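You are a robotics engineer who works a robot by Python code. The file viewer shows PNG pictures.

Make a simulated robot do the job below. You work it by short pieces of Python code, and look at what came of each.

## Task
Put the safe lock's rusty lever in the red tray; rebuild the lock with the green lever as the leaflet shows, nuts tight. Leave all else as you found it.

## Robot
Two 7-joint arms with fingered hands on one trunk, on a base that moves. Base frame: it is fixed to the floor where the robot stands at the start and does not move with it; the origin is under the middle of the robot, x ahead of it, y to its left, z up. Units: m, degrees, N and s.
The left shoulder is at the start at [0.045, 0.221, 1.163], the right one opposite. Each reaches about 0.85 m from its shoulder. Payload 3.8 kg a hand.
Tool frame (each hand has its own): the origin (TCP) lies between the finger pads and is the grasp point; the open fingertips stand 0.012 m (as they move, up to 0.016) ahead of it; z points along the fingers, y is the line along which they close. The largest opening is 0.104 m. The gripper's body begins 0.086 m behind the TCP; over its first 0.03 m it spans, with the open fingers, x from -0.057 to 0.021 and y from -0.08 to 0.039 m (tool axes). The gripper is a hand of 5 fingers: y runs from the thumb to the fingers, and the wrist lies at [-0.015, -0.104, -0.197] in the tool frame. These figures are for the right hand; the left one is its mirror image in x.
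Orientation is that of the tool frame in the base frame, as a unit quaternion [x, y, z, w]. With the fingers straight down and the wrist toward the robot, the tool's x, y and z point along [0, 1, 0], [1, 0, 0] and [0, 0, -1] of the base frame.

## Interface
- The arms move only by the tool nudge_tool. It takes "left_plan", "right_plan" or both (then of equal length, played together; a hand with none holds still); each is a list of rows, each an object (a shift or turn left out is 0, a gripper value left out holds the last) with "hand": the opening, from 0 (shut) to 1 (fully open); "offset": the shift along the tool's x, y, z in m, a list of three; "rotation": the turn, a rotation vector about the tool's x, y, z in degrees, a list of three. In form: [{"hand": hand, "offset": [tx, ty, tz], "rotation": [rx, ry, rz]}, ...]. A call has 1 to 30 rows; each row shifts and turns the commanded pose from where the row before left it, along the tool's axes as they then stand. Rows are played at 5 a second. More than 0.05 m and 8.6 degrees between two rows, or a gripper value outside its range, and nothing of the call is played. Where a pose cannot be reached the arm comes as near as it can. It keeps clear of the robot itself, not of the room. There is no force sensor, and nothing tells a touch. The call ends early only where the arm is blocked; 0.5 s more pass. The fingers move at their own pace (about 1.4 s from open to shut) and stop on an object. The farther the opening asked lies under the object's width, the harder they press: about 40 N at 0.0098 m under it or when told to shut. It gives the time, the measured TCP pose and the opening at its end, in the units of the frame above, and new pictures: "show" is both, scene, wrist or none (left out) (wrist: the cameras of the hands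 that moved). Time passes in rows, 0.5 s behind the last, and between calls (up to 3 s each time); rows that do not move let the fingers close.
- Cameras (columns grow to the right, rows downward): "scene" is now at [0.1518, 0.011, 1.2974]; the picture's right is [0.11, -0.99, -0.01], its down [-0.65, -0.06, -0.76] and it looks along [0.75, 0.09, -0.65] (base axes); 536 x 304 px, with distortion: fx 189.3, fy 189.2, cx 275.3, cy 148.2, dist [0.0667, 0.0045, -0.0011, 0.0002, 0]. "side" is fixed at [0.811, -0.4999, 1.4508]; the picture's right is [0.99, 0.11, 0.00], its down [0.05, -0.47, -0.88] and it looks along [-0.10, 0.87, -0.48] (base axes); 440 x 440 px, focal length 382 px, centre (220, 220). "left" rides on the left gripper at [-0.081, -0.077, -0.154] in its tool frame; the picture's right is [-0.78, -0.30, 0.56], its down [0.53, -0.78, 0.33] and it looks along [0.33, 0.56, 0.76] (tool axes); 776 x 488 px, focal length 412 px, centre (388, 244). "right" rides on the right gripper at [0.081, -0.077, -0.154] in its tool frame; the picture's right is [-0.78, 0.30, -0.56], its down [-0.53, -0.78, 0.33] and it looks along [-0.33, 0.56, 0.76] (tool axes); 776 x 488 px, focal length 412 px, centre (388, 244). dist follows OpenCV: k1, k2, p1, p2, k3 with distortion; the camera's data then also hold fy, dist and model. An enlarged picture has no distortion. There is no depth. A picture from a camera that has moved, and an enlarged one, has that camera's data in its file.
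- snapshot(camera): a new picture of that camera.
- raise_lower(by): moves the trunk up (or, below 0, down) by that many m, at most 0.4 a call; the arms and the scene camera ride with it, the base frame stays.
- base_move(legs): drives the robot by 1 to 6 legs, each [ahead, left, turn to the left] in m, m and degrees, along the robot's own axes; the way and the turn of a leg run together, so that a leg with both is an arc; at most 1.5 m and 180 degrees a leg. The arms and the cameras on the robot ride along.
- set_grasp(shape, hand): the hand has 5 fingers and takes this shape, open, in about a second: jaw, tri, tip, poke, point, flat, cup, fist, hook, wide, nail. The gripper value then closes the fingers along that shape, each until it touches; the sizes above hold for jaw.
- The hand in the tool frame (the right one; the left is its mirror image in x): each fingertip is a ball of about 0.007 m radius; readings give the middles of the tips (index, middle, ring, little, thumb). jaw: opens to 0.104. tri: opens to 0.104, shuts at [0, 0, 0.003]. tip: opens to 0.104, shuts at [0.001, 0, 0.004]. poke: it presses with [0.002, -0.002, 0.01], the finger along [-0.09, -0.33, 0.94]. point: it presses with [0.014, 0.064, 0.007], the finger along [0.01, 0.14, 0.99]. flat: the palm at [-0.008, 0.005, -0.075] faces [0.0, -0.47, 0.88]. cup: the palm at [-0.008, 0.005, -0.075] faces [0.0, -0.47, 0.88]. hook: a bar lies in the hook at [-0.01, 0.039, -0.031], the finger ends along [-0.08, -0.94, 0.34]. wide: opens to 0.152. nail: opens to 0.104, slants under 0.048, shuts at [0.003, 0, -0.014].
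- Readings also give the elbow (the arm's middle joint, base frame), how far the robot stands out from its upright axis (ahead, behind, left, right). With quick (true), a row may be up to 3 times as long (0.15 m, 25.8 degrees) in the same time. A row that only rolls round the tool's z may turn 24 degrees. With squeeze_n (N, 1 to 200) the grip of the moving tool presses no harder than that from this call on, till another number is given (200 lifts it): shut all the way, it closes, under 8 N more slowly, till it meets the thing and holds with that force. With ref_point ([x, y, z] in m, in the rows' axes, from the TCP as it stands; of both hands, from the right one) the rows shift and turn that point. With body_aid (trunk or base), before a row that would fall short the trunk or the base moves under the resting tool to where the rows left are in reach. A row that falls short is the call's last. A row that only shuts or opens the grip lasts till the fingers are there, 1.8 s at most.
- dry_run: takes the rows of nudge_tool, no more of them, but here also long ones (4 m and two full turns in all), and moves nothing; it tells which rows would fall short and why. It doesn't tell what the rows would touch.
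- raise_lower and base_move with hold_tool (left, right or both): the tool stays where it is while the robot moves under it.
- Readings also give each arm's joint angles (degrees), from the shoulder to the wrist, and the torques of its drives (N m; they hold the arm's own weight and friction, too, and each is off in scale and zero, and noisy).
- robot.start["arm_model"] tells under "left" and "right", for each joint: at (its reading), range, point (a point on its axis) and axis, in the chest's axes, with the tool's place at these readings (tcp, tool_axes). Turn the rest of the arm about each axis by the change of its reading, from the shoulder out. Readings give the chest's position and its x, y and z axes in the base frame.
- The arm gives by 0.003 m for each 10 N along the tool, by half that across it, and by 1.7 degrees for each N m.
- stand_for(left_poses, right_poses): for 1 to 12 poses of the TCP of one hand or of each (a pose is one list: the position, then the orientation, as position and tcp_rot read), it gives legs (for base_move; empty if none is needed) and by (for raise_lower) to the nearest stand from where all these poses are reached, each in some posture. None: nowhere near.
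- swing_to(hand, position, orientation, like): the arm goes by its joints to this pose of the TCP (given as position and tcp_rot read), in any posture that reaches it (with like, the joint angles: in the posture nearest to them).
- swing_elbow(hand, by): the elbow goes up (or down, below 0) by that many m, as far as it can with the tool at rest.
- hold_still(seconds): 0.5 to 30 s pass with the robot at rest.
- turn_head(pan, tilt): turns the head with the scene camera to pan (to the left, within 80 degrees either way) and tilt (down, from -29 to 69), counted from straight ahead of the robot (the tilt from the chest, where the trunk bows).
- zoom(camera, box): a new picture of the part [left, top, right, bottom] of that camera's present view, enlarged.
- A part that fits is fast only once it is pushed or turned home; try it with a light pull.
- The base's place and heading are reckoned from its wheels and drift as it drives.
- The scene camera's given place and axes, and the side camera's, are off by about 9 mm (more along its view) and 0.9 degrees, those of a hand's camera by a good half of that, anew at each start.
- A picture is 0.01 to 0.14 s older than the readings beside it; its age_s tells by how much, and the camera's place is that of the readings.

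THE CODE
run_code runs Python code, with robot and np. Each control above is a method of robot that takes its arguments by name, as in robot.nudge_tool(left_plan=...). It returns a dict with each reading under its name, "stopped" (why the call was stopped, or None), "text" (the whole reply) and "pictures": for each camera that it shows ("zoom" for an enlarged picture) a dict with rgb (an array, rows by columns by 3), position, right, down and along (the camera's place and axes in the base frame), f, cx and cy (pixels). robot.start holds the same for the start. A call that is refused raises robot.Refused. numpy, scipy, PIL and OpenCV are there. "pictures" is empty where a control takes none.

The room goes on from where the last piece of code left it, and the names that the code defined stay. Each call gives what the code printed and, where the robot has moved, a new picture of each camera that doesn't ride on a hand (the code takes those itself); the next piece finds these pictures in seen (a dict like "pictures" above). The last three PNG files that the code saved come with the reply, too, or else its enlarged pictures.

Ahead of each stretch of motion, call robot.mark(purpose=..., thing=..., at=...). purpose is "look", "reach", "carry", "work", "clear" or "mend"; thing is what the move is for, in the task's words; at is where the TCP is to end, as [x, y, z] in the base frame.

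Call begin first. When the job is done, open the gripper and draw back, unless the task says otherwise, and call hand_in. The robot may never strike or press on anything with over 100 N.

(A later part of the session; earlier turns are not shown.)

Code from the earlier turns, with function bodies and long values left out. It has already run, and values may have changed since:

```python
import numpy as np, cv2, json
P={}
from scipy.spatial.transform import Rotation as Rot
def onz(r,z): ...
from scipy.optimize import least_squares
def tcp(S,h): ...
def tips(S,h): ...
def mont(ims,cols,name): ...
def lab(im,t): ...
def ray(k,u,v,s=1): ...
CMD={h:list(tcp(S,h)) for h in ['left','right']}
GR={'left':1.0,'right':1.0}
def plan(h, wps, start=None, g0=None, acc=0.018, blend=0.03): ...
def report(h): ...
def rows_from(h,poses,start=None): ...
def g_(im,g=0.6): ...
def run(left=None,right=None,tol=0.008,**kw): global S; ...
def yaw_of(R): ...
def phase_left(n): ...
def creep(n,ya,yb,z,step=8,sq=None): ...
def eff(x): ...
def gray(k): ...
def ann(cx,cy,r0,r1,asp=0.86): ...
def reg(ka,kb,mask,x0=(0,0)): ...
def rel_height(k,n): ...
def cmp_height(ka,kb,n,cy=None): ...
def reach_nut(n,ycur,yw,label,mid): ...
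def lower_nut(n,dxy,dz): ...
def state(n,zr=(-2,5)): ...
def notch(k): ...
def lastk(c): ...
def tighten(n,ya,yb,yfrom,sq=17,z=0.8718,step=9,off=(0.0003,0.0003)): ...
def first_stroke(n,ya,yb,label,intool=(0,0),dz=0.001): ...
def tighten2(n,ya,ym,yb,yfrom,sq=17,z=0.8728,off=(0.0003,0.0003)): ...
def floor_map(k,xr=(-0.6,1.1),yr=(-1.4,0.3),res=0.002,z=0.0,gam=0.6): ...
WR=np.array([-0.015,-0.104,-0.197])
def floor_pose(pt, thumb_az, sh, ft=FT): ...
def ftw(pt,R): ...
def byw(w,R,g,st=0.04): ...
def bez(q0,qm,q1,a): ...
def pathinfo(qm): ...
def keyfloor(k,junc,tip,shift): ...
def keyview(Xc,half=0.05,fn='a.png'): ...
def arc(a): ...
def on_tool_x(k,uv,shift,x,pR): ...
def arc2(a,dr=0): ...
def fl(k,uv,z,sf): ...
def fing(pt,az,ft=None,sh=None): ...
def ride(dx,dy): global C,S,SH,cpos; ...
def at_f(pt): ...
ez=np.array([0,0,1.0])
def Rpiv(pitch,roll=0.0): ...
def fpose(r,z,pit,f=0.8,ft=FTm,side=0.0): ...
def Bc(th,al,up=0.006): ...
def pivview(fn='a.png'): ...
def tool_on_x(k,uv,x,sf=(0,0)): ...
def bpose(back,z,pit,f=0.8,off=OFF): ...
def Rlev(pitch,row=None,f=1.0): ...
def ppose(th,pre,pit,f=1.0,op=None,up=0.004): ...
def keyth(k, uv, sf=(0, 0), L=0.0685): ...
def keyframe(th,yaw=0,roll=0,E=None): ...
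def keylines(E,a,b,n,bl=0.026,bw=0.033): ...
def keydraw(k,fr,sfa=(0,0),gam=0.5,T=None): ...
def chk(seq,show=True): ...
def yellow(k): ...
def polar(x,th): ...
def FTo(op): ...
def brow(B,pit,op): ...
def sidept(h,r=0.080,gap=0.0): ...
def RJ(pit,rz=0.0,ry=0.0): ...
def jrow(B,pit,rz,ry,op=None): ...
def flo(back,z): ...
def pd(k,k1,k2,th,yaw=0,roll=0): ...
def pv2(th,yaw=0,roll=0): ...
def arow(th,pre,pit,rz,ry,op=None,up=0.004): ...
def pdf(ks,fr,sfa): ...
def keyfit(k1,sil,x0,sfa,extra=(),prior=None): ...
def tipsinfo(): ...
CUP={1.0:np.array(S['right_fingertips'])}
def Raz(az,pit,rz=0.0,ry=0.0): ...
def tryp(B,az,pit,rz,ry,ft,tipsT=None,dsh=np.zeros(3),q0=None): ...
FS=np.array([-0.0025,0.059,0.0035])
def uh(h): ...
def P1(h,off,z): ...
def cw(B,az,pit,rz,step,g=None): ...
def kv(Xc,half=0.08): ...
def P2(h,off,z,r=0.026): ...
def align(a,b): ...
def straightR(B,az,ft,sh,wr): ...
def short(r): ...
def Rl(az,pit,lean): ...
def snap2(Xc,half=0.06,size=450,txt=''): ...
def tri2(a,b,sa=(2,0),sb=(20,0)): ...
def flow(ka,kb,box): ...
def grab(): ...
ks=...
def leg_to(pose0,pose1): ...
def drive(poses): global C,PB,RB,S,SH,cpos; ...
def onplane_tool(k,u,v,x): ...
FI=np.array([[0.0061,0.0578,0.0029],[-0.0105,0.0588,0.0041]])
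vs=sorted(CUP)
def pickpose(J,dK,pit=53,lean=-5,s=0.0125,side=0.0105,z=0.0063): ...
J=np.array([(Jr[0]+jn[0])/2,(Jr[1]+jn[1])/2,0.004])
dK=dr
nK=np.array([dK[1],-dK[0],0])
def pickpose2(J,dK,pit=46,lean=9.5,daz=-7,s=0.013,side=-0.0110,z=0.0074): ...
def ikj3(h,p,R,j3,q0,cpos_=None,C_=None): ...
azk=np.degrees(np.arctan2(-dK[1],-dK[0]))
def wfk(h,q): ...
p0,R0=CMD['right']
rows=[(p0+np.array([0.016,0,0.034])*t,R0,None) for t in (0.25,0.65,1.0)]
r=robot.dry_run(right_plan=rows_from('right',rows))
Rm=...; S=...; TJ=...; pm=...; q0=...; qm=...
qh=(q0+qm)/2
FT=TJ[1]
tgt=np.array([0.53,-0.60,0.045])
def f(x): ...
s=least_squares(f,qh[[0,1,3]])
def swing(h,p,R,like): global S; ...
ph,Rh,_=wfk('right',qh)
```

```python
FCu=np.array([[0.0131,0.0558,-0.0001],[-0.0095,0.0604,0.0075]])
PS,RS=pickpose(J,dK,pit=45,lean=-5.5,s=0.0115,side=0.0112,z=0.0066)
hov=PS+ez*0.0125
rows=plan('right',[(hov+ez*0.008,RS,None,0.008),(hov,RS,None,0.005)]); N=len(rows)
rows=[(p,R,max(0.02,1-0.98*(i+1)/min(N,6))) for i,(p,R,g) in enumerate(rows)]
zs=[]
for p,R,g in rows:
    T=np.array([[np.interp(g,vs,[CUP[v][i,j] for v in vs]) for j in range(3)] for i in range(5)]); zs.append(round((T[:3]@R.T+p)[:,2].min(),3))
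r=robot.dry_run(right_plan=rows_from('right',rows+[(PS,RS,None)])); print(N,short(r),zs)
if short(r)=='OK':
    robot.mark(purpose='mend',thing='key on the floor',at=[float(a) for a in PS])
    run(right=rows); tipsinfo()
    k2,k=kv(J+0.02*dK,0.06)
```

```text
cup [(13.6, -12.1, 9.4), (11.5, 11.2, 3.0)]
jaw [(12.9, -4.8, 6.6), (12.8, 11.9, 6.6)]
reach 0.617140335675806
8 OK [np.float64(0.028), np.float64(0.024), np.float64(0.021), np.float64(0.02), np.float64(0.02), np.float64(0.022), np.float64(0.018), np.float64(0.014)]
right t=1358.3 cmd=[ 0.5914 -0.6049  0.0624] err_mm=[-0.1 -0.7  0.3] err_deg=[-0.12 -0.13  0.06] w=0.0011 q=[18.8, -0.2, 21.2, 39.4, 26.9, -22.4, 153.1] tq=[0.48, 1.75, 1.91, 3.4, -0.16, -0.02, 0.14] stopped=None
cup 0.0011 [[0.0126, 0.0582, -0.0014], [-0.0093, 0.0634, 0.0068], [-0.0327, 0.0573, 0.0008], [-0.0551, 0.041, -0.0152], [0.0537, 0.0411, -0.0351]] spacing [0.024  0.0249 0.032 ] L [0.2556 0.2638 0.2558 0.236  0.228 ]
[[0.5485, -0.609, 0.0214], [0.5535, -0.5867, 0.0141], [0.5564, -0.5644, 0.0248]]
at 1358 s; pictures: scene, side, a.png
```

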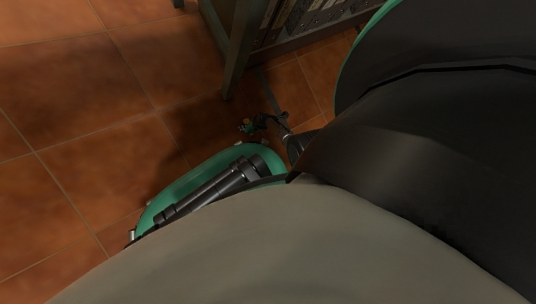

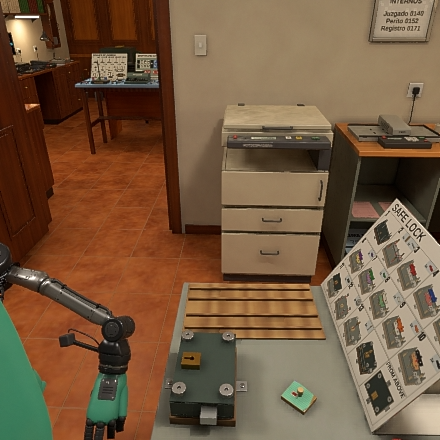

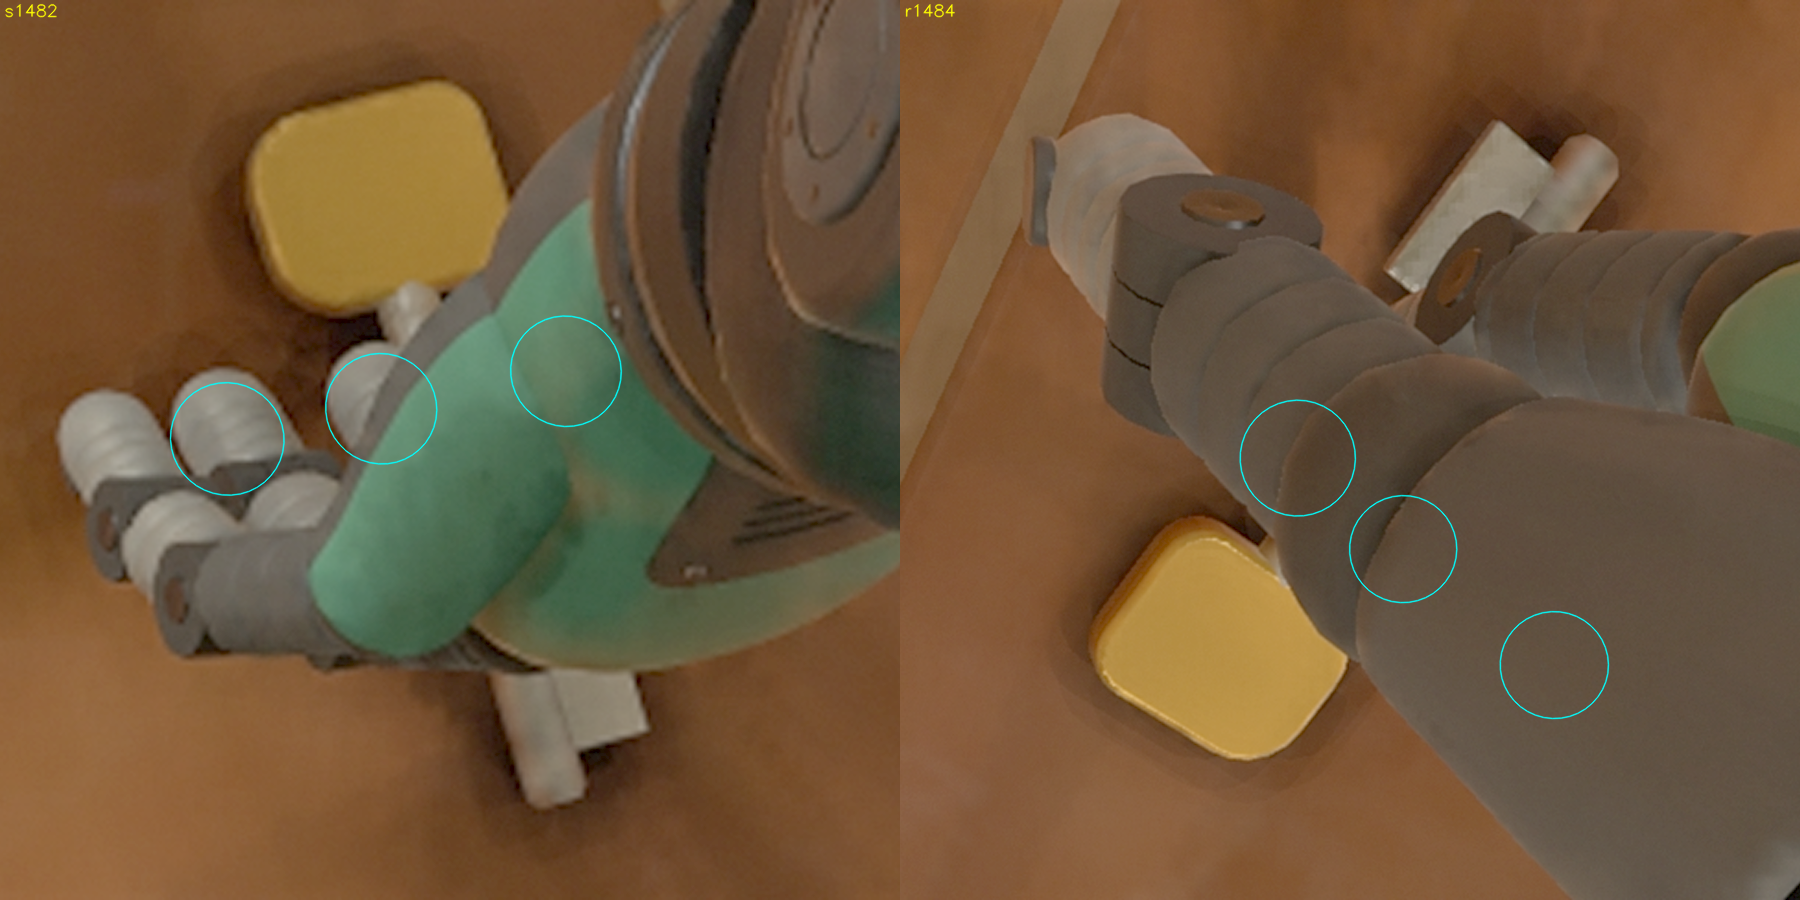

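```python
Tt=tips(S,'right')
mi=onz(ray(k2,377,390),Tt[1][2]); jn=onz(ray(k2,408,292),0.005); tp=onz(ray(k2,558,798),0.004)
dS=(tp-jn)*[1,1,0]; dS/=np.linalg.norm(dS); nS=np.array([dS[1],-dS[0],0])
s_m=float((mi-jn)@dS); n_m=float((mi-jn)@nS); print('middle',round(s_m*1000,1),round(n_m*1000,1),'az',np.degrees(np.arctan2(-dS[1],-dS[0])),'len',np.linalg.norm(tp-jn))
corr=(0.0108-s_m)*dS+(0.0108-n_m)*nS; print(corr)
assert np.linalg.norm(corr)<0.004
PS2=PS+corr+ez*0.0003
ims=[]
run(right=[(PS2+ez*z+dS*b,RS,None) for z,b in ((0.0085,0),(0.0055,0),(0.0033,0.001),(0.0015,0.002),(0.0,0.003))],tol=0.012)
tipsinfo(); print(np.round(tips(S,'right')[:3],4).tolist()); ims+=snap2(J+0.015*dK,txt='down')
S=robot.set_grasp(shape='jaw',hand='right'); GR['right']=1.0; report('right'); tipsinfo(); print(np.round(tips(S,'right')[:3],4).tolist())
mont(ims,2,'b.png')
k2,k=kv(J+0.015*dK,0.05)
```

```text
middle 12.2 9.8 az -7.646585577813617 len 0.0678224985457471
[0.0016 0.0008 0.    ]
right t=1359.7 cmd=[ 0.59   -0.6036  0.0502] err_mm=[-3.  -0.9  0.1] err_deg=[0.4  1.06 0.3 ] w=0.0002 q=[23.4, 1.8, 20.1, 29.6, 32.2, -19.4, 148.4] tq=[1.95, 2.01, 1.73, 2.57, -0.16, 0.89, 0.1] stopped=None
cup 0.0002 [[0.0129, 0.0576, -0.0001], [-0.0108, 0.0555, 0.0068], [-0.0327, 0.0573, 0.0008], [-0.0551, 0.041, -0.0152], [0.0537, 0.0411, -0.0351]] spacing [0.0248 0.0228 0.032 ] L [0.2562 0.2588 0.2558 0.236  0.228 ]
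[[0.5446, -0.6081, 0.0093], [0.5539, -0.5851, 0.0082], [0.5511, -0.5631, 0.0135]]
right t=1360.6 cmd=[ 0.59   -0.6036  0.0502] err_mm=[-6.6 -3.7 -1.1] err_deg=[-0.31  1.88  0.28] w=0.0992 q=[24.1, 2.0, 20.4, 28.2, 30.0, -19.0, 150.1] tq=[4.79, 0.33, 0.92, 3.51, 0.35, 1.15, 0.03] stopped=None
jaw 0.0992 [[0.0084, 0.0546, 0.0043], [-0.0128, 0.057, 0.0062], [-0.0275, 0.0591, -0.0004], [-0.0447, 0.0557, -0.0175], [0.0051, -0.057, 0.0029]] spacing [0.0214 0.0162 0.0245] L [0.2573 0.2593 0.2558 0.2421 0.2063]
[[0.5462, -0.6075, 0.008], [0.5484, -0.5862, 0.0068], [0.5442, -0.5712, 0.0115]]
[[0.5462, -0.6075, 0.008], [0.5484, -0.5862, 0.0068], [0.5442, -0.5712, 0.0115]]
at 1361 s; pictures: scene, side, b.png, a.png
```

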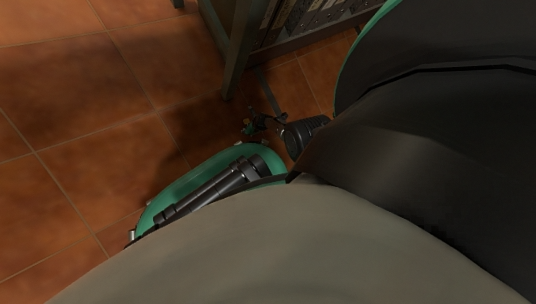

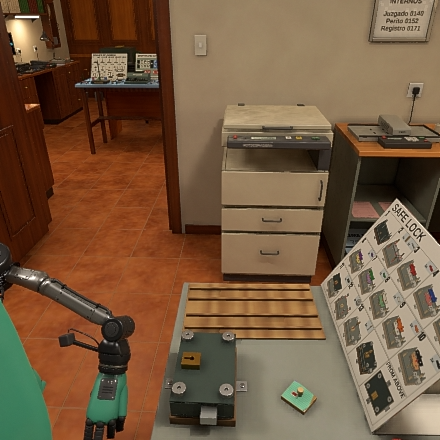

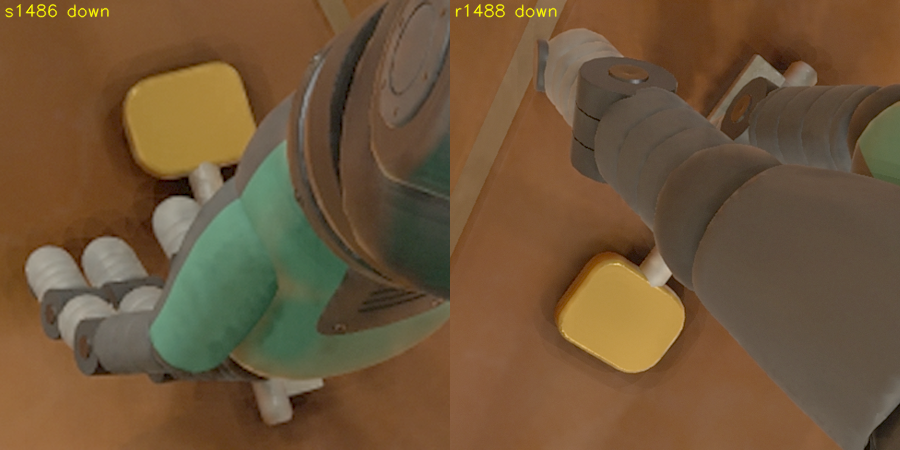

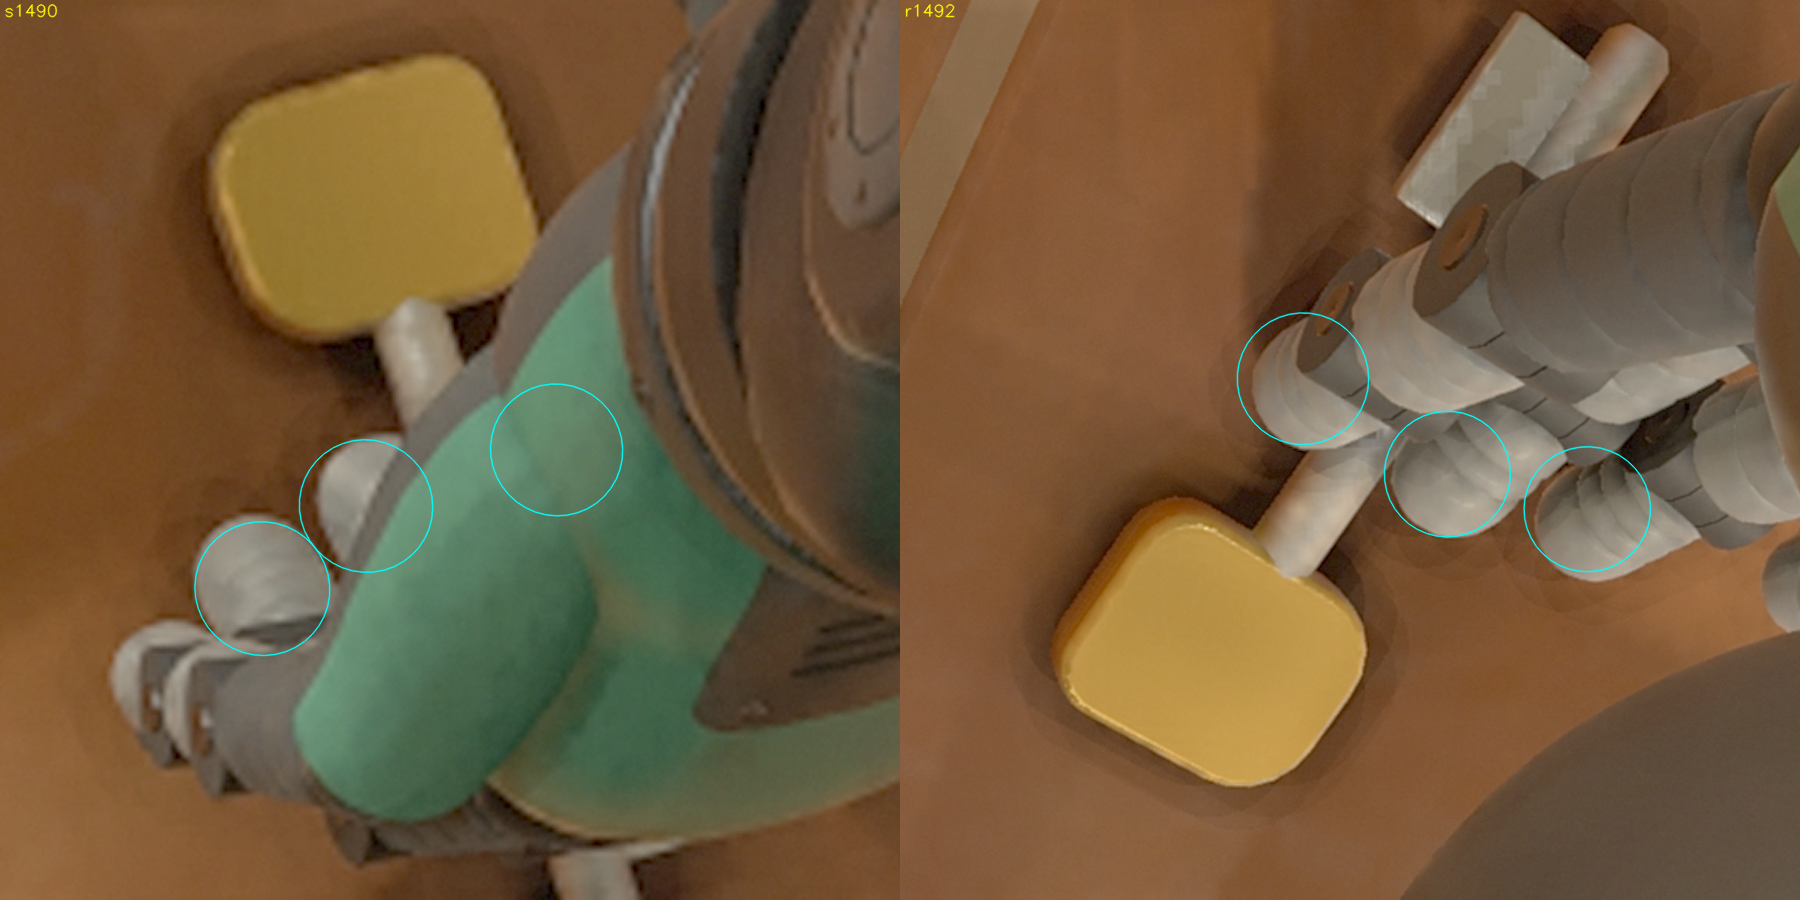

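```python
pc=CMD['right'][0].copy(); Tt=tips(S,'right')
sh=(Tt[:2].mean(0)-(pc+RS@FI.mean(0)))*[1,1,0]; print(sh)
rows=[(pc+sh*t,RS,None) for t in (0.4,0.8,1.05)]
rows+=[(pc+sh*1.05+ez*z,RS,None) for z in (0.0004,0.0008,0.0013,0.002,0.0035,0.007,0.012,0.016)]
run(right=rows); tipsinfo(); print(np.round(tips(S,'right')[:3],4).tolist())
k2,k=kv(J+0.02*dK+ez*0.012,0.06)
```

```text
[-0.0051 -0.0045  0.    ]
right t=1363.3 cmd=[ 0.5847 -0.6084  0.0662] err_mm=[ 0.2 -2.3 -0.4] err_deg=[ 0.07 -0.05  0.23] w=0.0964 q=[16.3, 0.2, 19.3, 42.7, 27.4, -23.3, 155.0] tq=[0.62, 2.72, 1.28, 2.9, 0.06, 0.23, 0.05] stopped=None
jaw 0.0964 [[0.0064, 0.058, 0.0029], [-0.0105, 0.0585, 0.004], [-0.0275, 0.0591, -0.0004], [-0.0426, 0.0553, -0.0178], [0.0008, -0.0587, 0.0014]] spacing [0.0169 0.0176 0.0233] L [0.2582 0.2585 0.2558 0.2414 0.2041]
[[0.546, -0.6081, 0.0223], [0.5485, -0.5913, 0.0228], [0.5471, -0.5743, 0.0271]]
[[0.546, -0.6081, 0.0223], [0.5485, -0.5913, 0.0228], [0.5471, -0.5743, 0.0271]]
at 1364 s; pictures: scene, side, a.png
```

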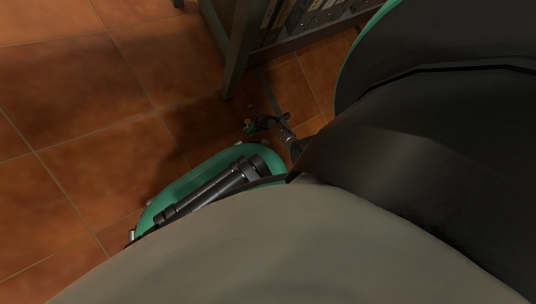

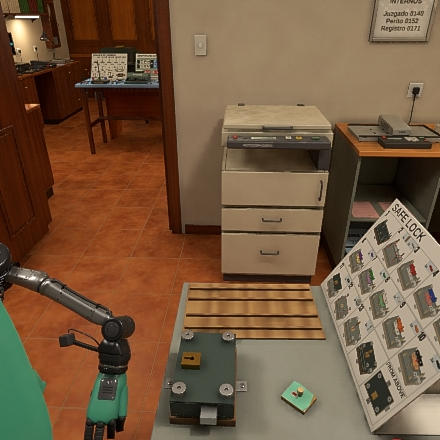

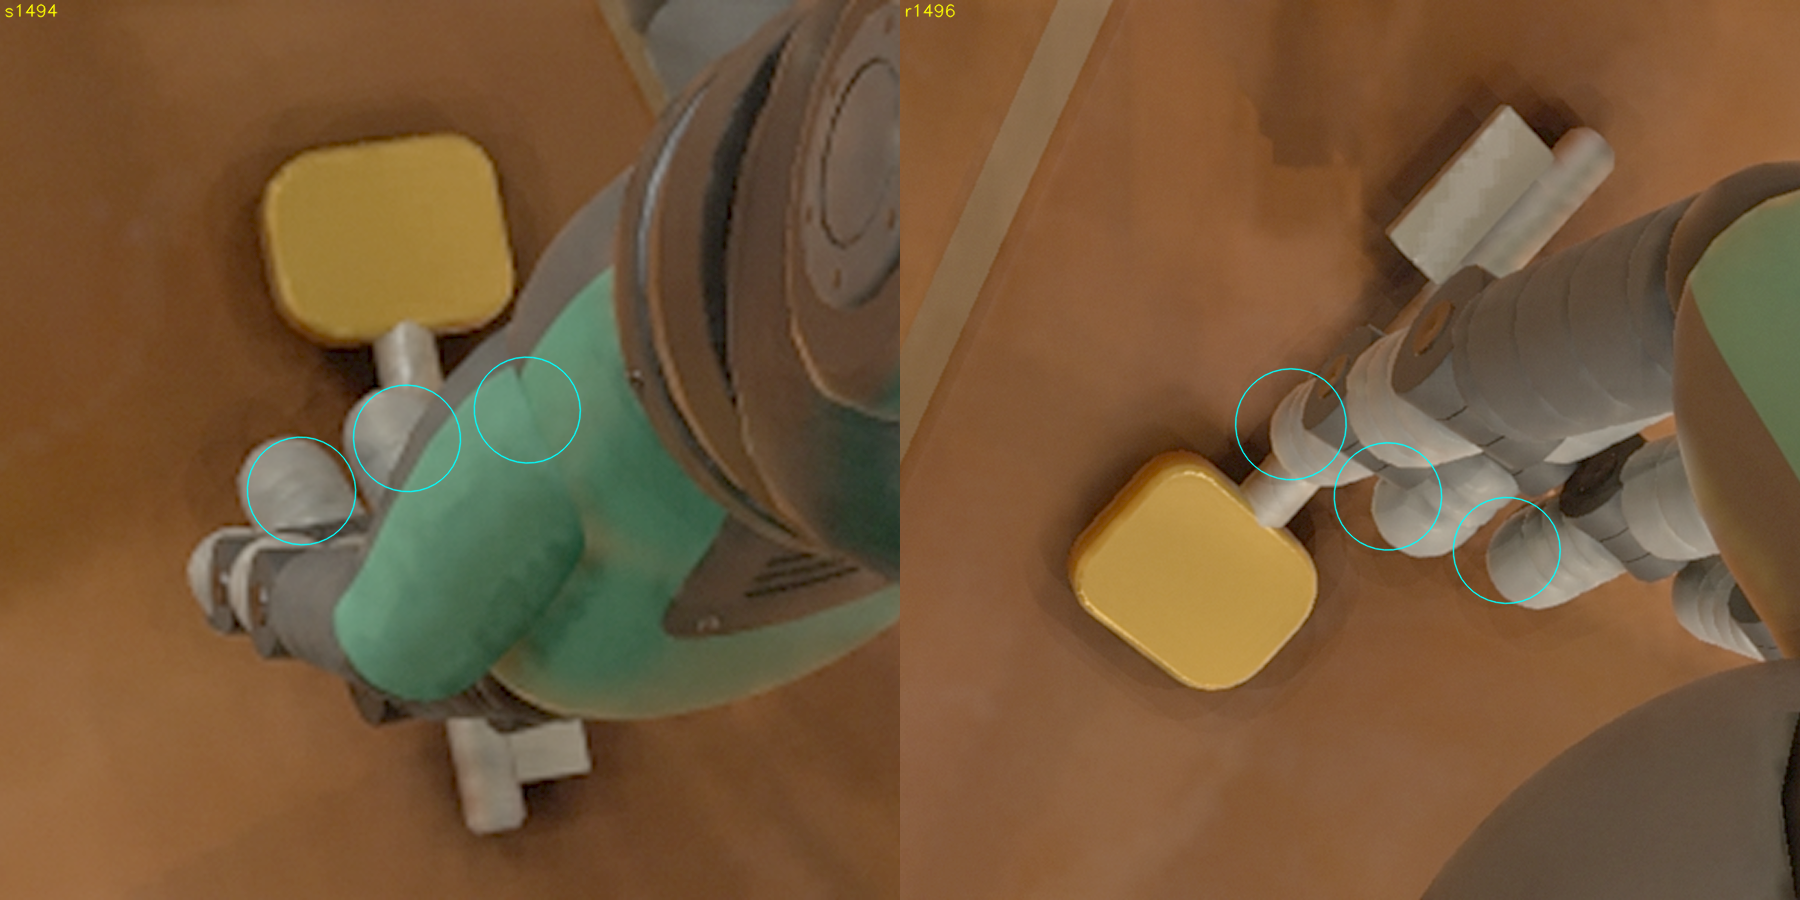

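```python
p0,R0=CMD['right']
robot.mark(purpose='look',thing='hook shape for securing the key',at=[float(a) for a in p0+np.array([0.016,0,0.028])])
run(right=[(p0+np.array([0.016,0,0.028])*t,R0,None) for t in (0.3,0.7,1.0)])
S=robot.set_grasp(shape='hook',hand='right'); GR['right']=1.0; print(S['stopped']); tipsinfo()
HOOK={1.0:np.array(S['right_fingertips'])}
def hshot(txt):
    p_,R_=tcp(S,'right'); c=p_+R_@np.array([0,0.02,-0.035]); return snap2(c,0.075,600,txt)
ims=hshot('1.0')
for g in (0.65,0.3):
    run(right=[(CMD['right'][0],R0,g)],squeeze_n=6); tipsinfo(); HOOK[g]=np.array(S['right_fingertips']); ims+=hshot(str(g))
mont(ims[0::2]+ims[1::2],3,'a.png')
```

```text
right t=1364.7 cmd=[ 0.6007 -0.6084  0.0942] err_mm=[ 0.1 -0.9  0.7] err_deg=[0.   0.03 0.2 ] w=0.0952 q=[10.7, -0.3, 16.9, 56.8, 21.0, -30.7, 164.9] tq=[0.69, 1.82, 2.0, 4.05, -0.13, 0.3, 0.13] stopped=None
None
hook 0.0401 [[0.0086, 0.0353, -0.0146], [-0.0098, 0.04, -0.0078], [-0.0281, 0.0335, -0.0142], [-0.0468, 0.0243, -0.0275], [0.0491, 0.0486, -0.0416]] spacing [0.0202 0.0204 0.0247] L [0.2307 0.2378 0.2291 0.2149 0.227 ]
right t=1367.5 cmd=[ 0.6007 -0.6084  0.0942] err_mm=[ 0.4 -0.8  0.5] err_deg=[-0.12 -0.13  0.06] w=0.0263 q=[10.7, -0.3, 16.9, 56.7, 21.1, -30.6, 164.8] tq=[-0.32, 2.06, 1.88, 4.42, -0.01, 0.16, 0.14] stopped=None
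hook 0.0263 [[0.0084, 0.0162, -0.0273], [-0.0101, 0.0182, -0.0221], [-0.0284, 0.0136, -0.0276], [-0.0451, 0.0076, -0.0396], [0.0454, 0.0509, -0.0423]] spacing [0.0193 0.0197 0.0214] L [0.2093 0.2134 0.2067 0.1953 0.2271]
right t=1368.8 cmd=[ 0.6007 -0.6084  0.0942] err_mm=[ 0.3 -0.8  0.5] err_deg=[-0.12 -0.13  0.06] w=0.0148 q=[10.7, -0.4, 16.9, 56.7, 21.1, -30.6, 164.8] tq=[0.03, 2.18, 1.94, 4.11, -0.09, 0.13, 0.13] stopped=None
hook 0.0148 [[0.0082, 0.0089, -0.0398], [-0.0098, 0.0094, -0.0344], [-0.027, 0.0062, -0.0396], [-0.0441, 0.0021, -0.0504], [0.0411, 0.0523, -0.0425]] spacing [0.0188 0.0183 0.0206] L [0.1949 0.1983 0.1925 0.1833 0.2268]
at 1369 s; pictures: scene, side, a.png
```

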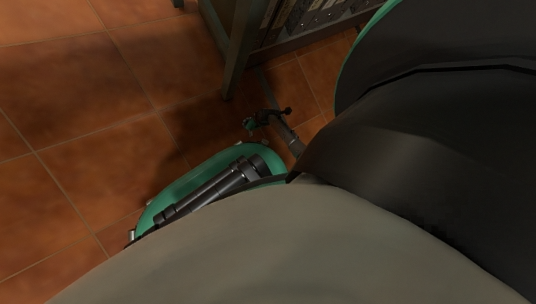

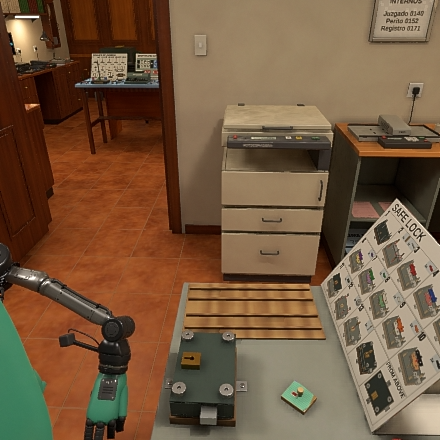

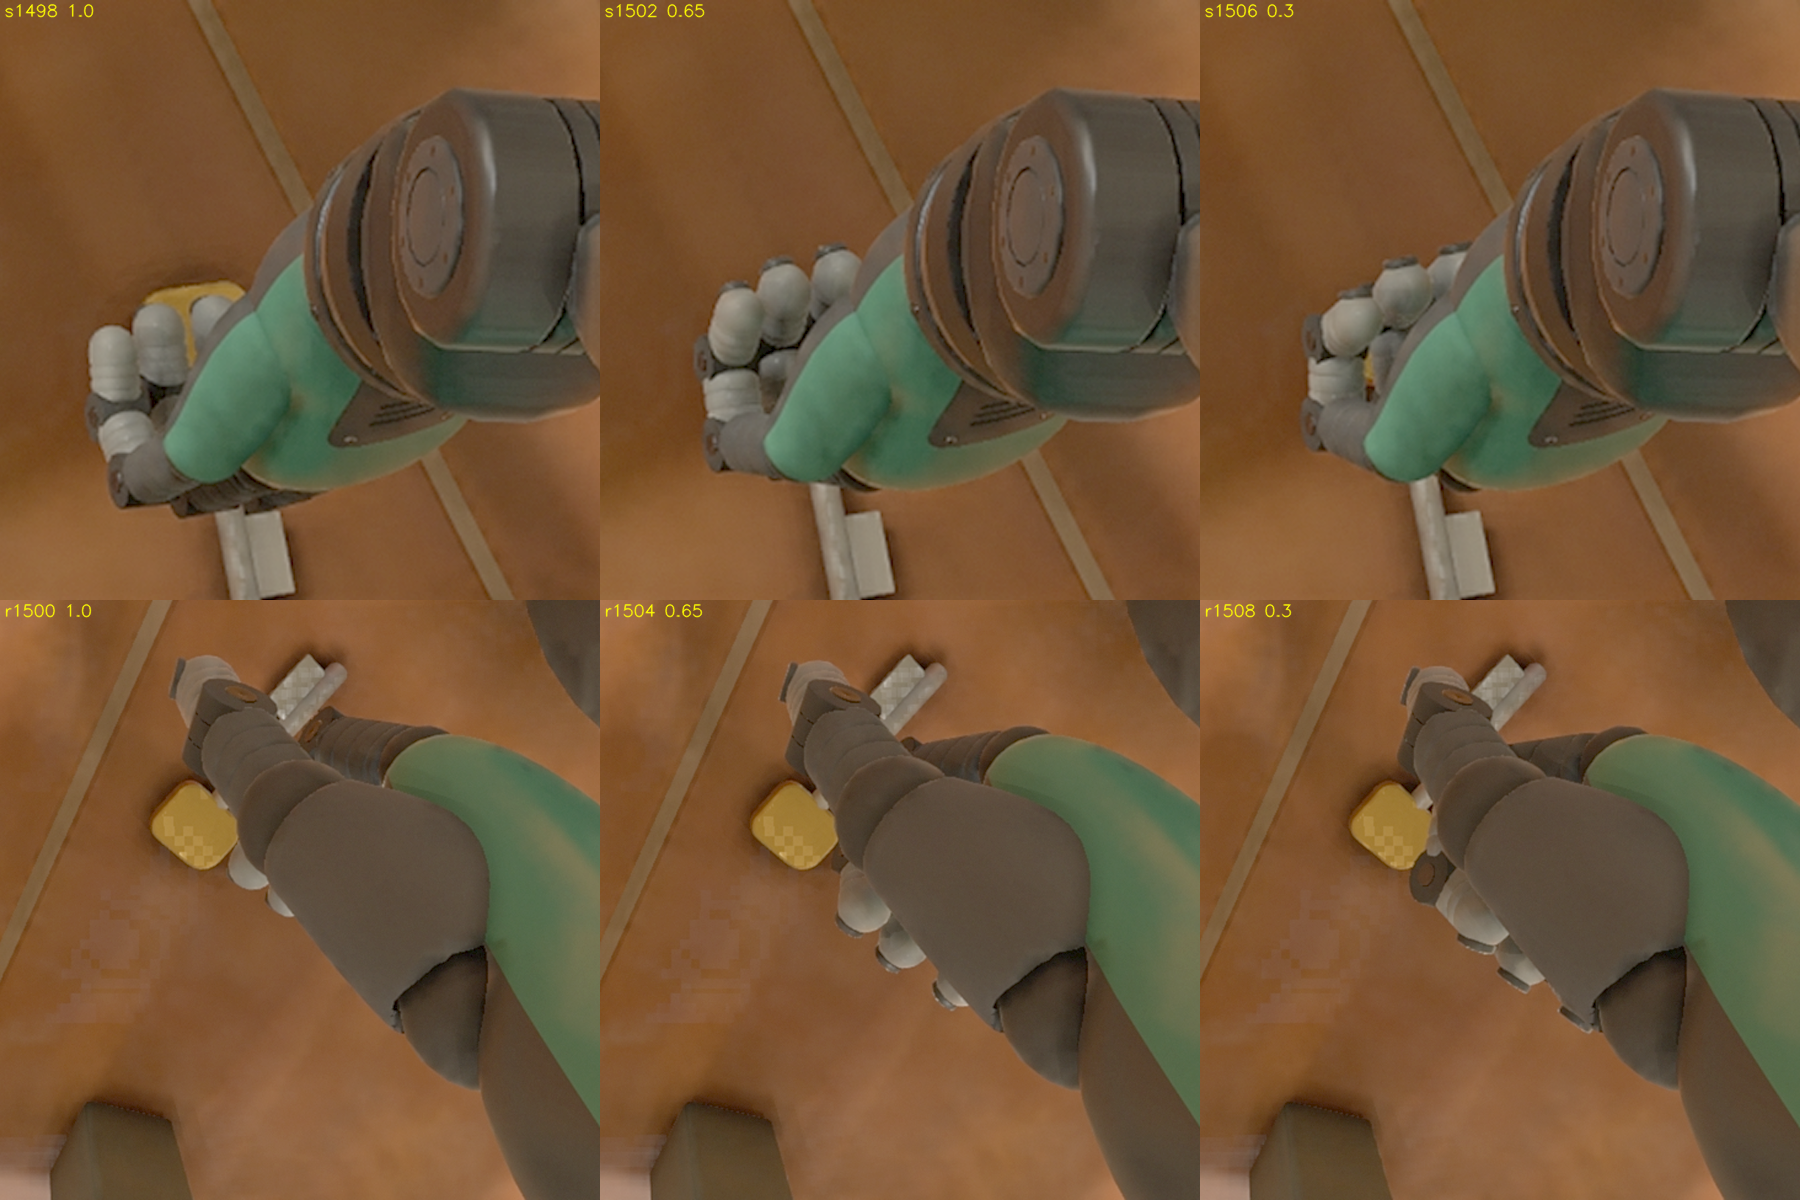

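```python
kk='s1494'; jn=onz(ray(kk,405+4,332+3),0.005); tp=onz(ray(kk,497+4,826+3),0.004); print(jn,tp)
dK=(tp-jn)*[1,1,0]; dK/=np.linalg.norm(dK); nK=np.array([dK[1],-dK[0],0]); J=jn*[1,1,0]+ez*0.004; azk=np.degrees(np.arctan2(-dK[1],-dK[0])); print(azk)
FCu=np.array([[0.0129,0.0576,-0.0003],[-0.0095,0.0625,0.0070]])
PS,RS=pickpose(J,dK,pit=45,lean=-5.5,s=0.0115,side=0.0104,z=0.0076)
print(short(robot.dry_run(right_plan=rows_from('right',[(PS+ez*0.02,RS,None),(PS,RS,None)]))))
qa,e=ikj3('right',PS+ez*0.03,RS,20,[15,0,20,50,25,-25,160]); print(np.round(qa))
TJaw=np.array([[0.006,0.058,0.003],[-0.0105,0.0588,0.004],[-0.0275,0.06,0],[-0.043,0.057,-0.019],[0,-0.06,0.002]])
def showpath(qa,qb,n=7):
    for t in np.linspace(0,1,n):
        p,R,pts=wfk('right',qa+(np.array(qb)-qa)*t); bow=R@np.array([0,-0.707,0.707]); esc=R@np.array([0,0.707,0.707])
        print(round(t,2),'tips',np.round(p+R@FS,3),'thumb',np.round(p+R@TJaw[4],3),'cam',np.round(p+R@np.array([0.081,-0.077,-0.154]),2),'elb',np.round(pts[3],2),'bow',np.round(bow,2),'esc_z',round(esc[2],2),'x_z',round(R[2,0],2))
showpath(qa,[30,0,75,135,10,-10,165])
```

```text
[ 0.5624 -0.602   0.005 ] [ 0.4967 -0.5859  0.004 ]
-13.75739356362735
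cup [(13.2, -12.7, 9.3), (11.5, 10.4, 2.9)]
jaw [(11.1, -5.7, 7.6), (10.9, 10.9, 7.6)]
reach 0.615836638785055
OK
[ 13.  -2.  20.  51.  21. -26. 167.]
0.0 tips [ 0.552 -0.596  0.037] thumb [ 0.63  -0.627  0.122] cam [ 0.51 -0.69  0.24] elb [ 0.37 -0.55  0.58] bow [ 0.97 -0.24 -0.  ] esc_z -1.0 x_z -0.1
0.17 tips [ 0.711 -0.691  0.121] thumb [ 0.754 -0.714  0.229] cam [ 0.6  -0.75  0.31] elb [ 0.39 -0.56  0.58] bow [ 0.89 -0.31  0.34] esc_z -0.94 x_z -0.05
0.33 tips [ 0.816 -0.802  0.254] thumb [ 0.823 -0.806  0.373] cam [ 0.65 -0.82  0.4 ] elb [ 0.4  -0.56  0.58] bow [ 0.7  -0.31  0.65] esc_z -0.76 x_z 0.01
0.5 tips [ 0.856 -0.905  0.422] thumb [ 0.832 -0.884  0.536] cam [ 0.66 -0.87  0.52] elb [ 0.41 -0.56  0.58] bow [ 0.45 -0.22  0.86] esc_z -0.5 x_z 0.06
0.67 tips [ 0.832 -0.982  0.603] thumb [ 0.786 -0.93   0.7  ] cam [ 0.62 -0.9   0.63] elb [ 0.42 -0.57  0.58] bow [ 0.2  -0.05  0.98] esc_z -0.18 x_z 0.1
0.83 tips [ 0.754 -1.015  0.778] thumb [ 0.702 -0.934  0.847] cam [ 0.56 -0.9   0.74] elb [ 0.43 -0.57  0.58] bow [0.01 0.19 0.98] esc_z 0.15 x_z 0.12
1.0 tips [ 0.645 -0.994  0.93 ] thumb [ 0.599 -0.889  0.965] cam [ 0.49 -0.87  0.83] elb [ 0.44 -0.57  0.58] bow [-0.1   0.45  0.89] esc_z 0.45 x_z 0.1
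at 1369 s; pictures: scene, side
```

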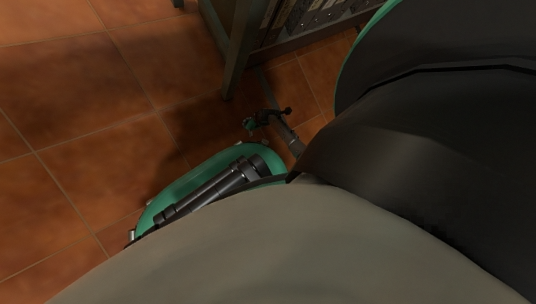

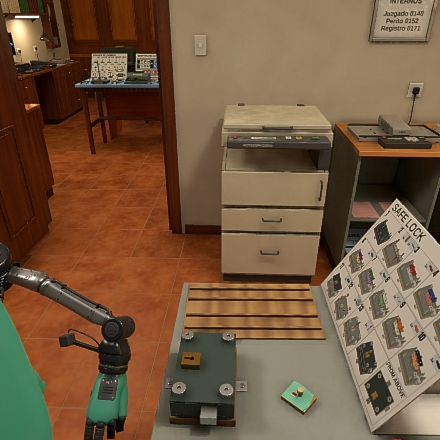

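```python
from scipy.optimize import minimize
HP=np.array([FS,TJaw[4],[0.081,-0.077,-0.154],[0.0,0.03,0.04],TJaw[3],WR])
def cost(qb,ret=False):
    c=0; mx=0; ml=1
    for t in np.linspace(0.04,1,14):
        p,R,pts=wfk('right',qa+(qb-qa)*t); Wp=HP@R.T+p
        mx=max(mx,Wp[:,0].max())
        dl=np.hypot(np.maximum(0.70-Wp[:,0],0),np.maximum(-0.595-Wp[:,1],0)).min(); ml=min(ml,dl)
        c+=(R[2,0])**2*0.5
    esc=R@np.array([0,0.707,0.707])
    c+=max(0,mx-0.73)**2*3000+max(0,0.06-ml)**2*5000+(esc[2]-0.45)**2*50+R[2,0]**2*30+(((qb-qa)/100)**2).sum()*0.3+max(0,qb[6]-160)**2*0.01+max(0,qb[3]-132)**2*0.01+max(0,qb[5]+8)**2*0.003+max(0,3-qb[1])**2*0.01
    return (mx,ml) if ret else c
s=minimize(cost,np.array([15,10,100,130,10,-10,160.]),method='Nelder-Mead',options=dict(maxiter=2500,xatol=0.5,fatol=1e-3))
QC=s.x; print(np.round(QC),s.fun,cost(QC,True)); showpath(qa,QC,9)
```

```text
[ 21.  11. 117. 117.  27.  -7. 160.] 0.4751597775810034 (np.float64(0.7301602785851634), np.float64(0.08264470016377182))
0.0 tips [ 0.552 -0.596  0.037] thumb [ 0.63  -0.627  0.122] cam [ 0.51 -0.69  0.24] elb [ 0.37 -0.55  0.58] bow [ 0.97 -0.24 -0.  ] esc_z -1.0 x_z -0.1
0.12 tips [ 0.639 -0.716  0.089] thumb [ 0.692 -0.745  0.191] cam [ 0.54 -0.77  0.28] elb [ 0.38 -0.57  0.58] bow [ 0.89 -0.39  0.24] esc_z -0.97 x_z -0.03
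0.25 tips [ 0.69  -0.849  0.172] thumb [ 0.717 -0.866  0.286] cam [ 0.55 -0.85  0.35] elb [ 0.38 -0.58  0.58] bow [ 0.75 -0.47  0.48] esc_z -0.88 x_z 0.03
0.38 tips [ 0.699 -0.977  0.281] thumb [ 0.704 -0.974  0.4  ] cam [ 0.54 -0.93  0.43] elb [ 0.38 -0.59  0.59] bow [ 0.56 -0.46  0.68] esc_z -0.72 x_z 0.07
0.5 tips [ 0.665 -1.085  0.411] thumb [ 0.654 -1.056  0.526] cam [ 0.5  -0.98  0.51] elb [ 0.39 -0.6   0.59] bow [ 0.37 -0.37  0.85] esc_z -0.52 x_z 0.1
0.62 tips [ 0.594 -1.158  0.551] thumb [ 0.576 -1.101  0.654] cam [ 0.44 -1.01  0.6 ] elb [ 0.39 -0.61  0.59] bow [ 0.21 -0.21  0.96] esc_z -0.28 x_z 0.1
0.75 tips [ 0.496 -1.188  0.69 ] thumb [ 0.481 -1.105  0.775] cam [ 0.37 -1.01  0.69] elb [ 0.39 -0.62  0.59] bow [0.09 0.   1.  ] esc_z -0.02 x_z 0.09
0.88 tips [ 0.385 -1.169  0.818] thumb [ 0.382 -1.067  0.88 ] cam [ 0.29 -0.97  0.76] elb [ 0.39 -0.63  0.59] bow [0.04 0.23 0.97] esc_z 0.23 x_z 0.05
1.0 tips [ 0.277 -1.104  0.926] thumb [ 0.294 -0.992  0.963] cam [ 0.22 -0.91  0.82] elb [ 0.39 -0.63  0.59] bow [0.07 0.44 0.9 ] esc_z 0.44 x_z -0.0
at 1369 s; pictures: none, as the robot has not moved
```

```python
sel=[kk for kk in ks if P[kk]['along'][1]<-0.15]
seen_=[]; keep=[]
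for kk in sel:
    key_=tuple(np.round(np.concatenate([P[kk]['position'],P[kk]['along']]),1))
    if key_ not in seen_: seen_.append(key_); keep.append(kk); print(kk,np.round(P[kk]['position'],2),np.round(P[kk]['along'],2))
keep=sorted(keep,key=lambda kk:P[kk]['along'][1])[:4]
ims=[lab(cv2.resize(np.ascontiguousarray(g_(np.asarray(P[kk]['rgb']).astype(np.uint8),0.7)),None,fx=1.7,fy=1.7,interpolation=cv2.INTER_CUBIC),kk) for kk in keep]
mont(ims,2,'a.png')
mont([floor_map(kk,xr=(-0.6,1.1),yr=(-1.7,0.0),res=0.003) for kk in keep[:3]],3,'b.png')
```

```text
s1063 [ 0.36 -0.18  1.36] [ 0.09 -0.6  -0.79]
s1069 [ 0.23 -0.34  1.35] [ 0.4  -0.17 -0.9 ]
s1070 [ 0.39 -0.28  0.94] [-0.03 -0.33 -0.94]
s1143 [ 0.52 -0.3   0.94] [-0.03 -0.33 -0.94]
at 1369 s; pictures: a.png, b.png
```

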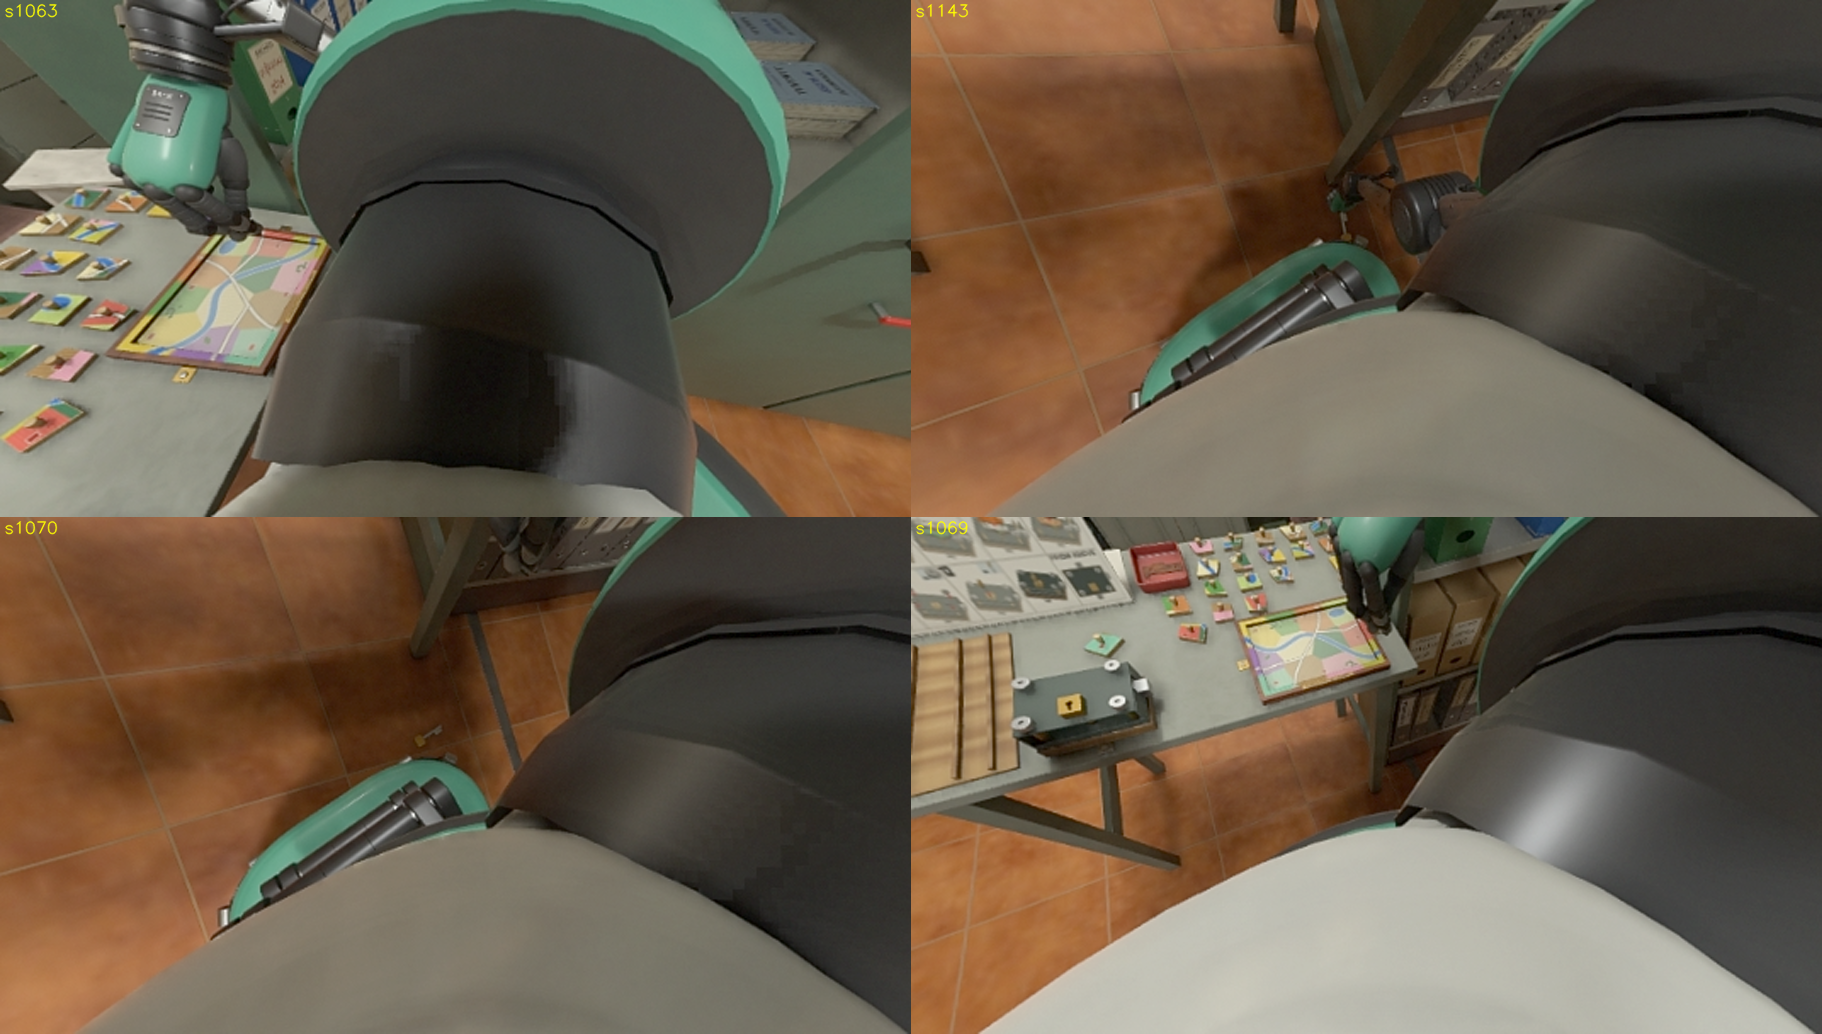

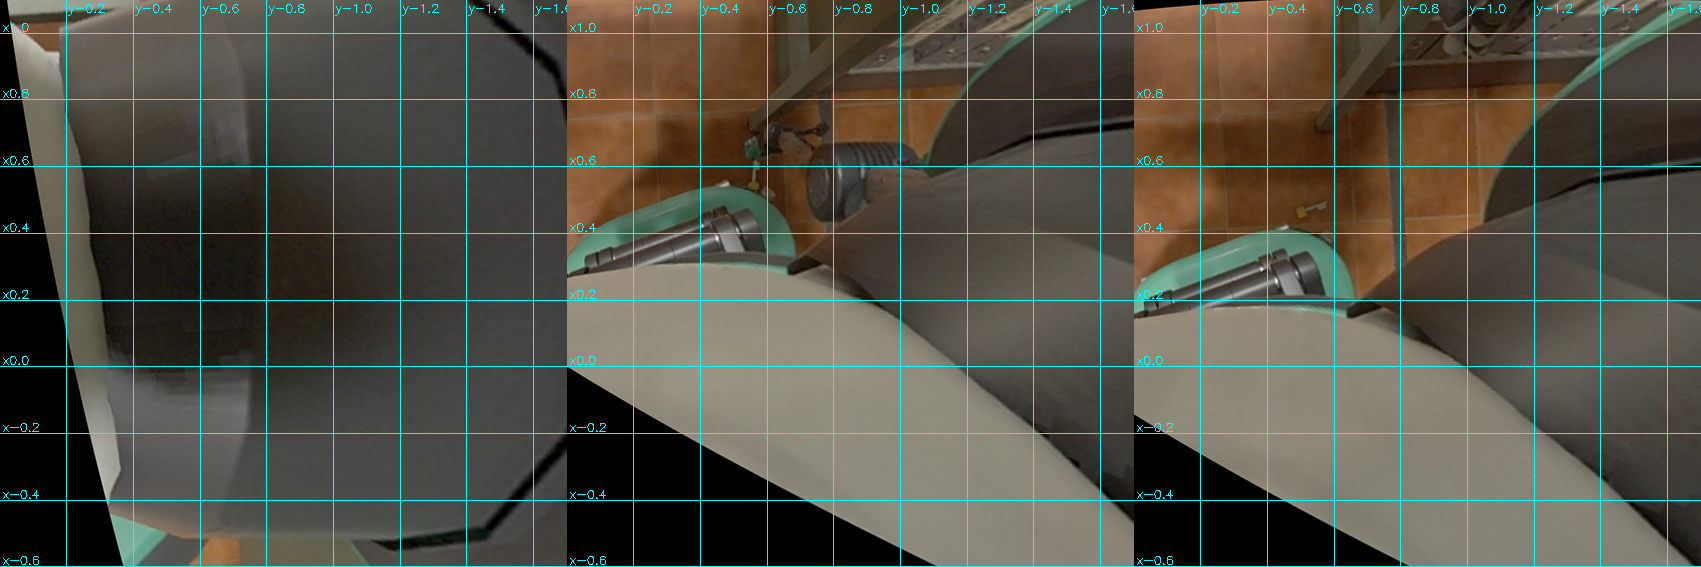

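```python
kr=[kk for kk in P if isinstance(P[kk],dict) and kk[0] in 'rl' and np.asarray(P[kk]['rgb']).shape[:2]==(488,776) and abs(P[kk]['f']-412)<3]
def sees(kk,X):
    p=P[kk]; v=np.array(X)-p['position']; z=v@p['along']
    if z<0.05: return False
    u=p['cx']+p['f']*(v@p['right'])/z; w=p['cy']+p['f']*(v@p['down'])/z
    return 10<u<766 and 10<w<478
good=[kk for kk in kr if sees(kk,[0.45,-1.15,0.2]) or sees(kk,[0.35,-1.15,0.6])]
seen_=[]; keep=[]
for kk in good:
    key_=tuple(np.round(np.concatenate([P[kk]['position'],P[kk]['along']/2]),1))
    if key_ not in seen_: seen_.append(key_); keep.append(kk)
print(len(good),[(kk,np.round(P[kk]['position'],2).tolist()) for kk in keep])
ims=[]
for kk in keep[-6:]:
    im=np.ascontiguousarray(g_(np.asarray(P[kk]['rgb']).astype(np.uint8),0.7))
    for t in np.linspace(0,1,17):
        p,R,_=wfk('right',qa+(QC-qa)*t); X=p+R@FS
        for Y,col in ((X,(255,0,0)),(X*[1,1,0],(0,255,255))):
            if sees(kk,Y):
                v=Y-P[kk]['position']; z=v@P[kk]['along']; cv2.circle(im,(int(388+412*(v@P[kk]['right'])/z),int(244+412*(v@P[kk]['down'])/z)),3,col,-1)
    ims.append(lab(im,kk))
if ims: mont(ims,2,'a.png')
```

```text
13 [('l156', [0.82, 0.17, 1.06]), ('l182', [0.82, 0.17, 1.03]), ('l190', [0.74, 0.19, 1.03]), ('l272', [0.83, 0.04, 1.03]), ('l276', [0.81, 0.05, 1.03]), ('l893', [0.85, 0.02, 1.03]), ('l1065', [0.54, 0.24, 1.22])]
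at 1369 s; pictures: a.png
```

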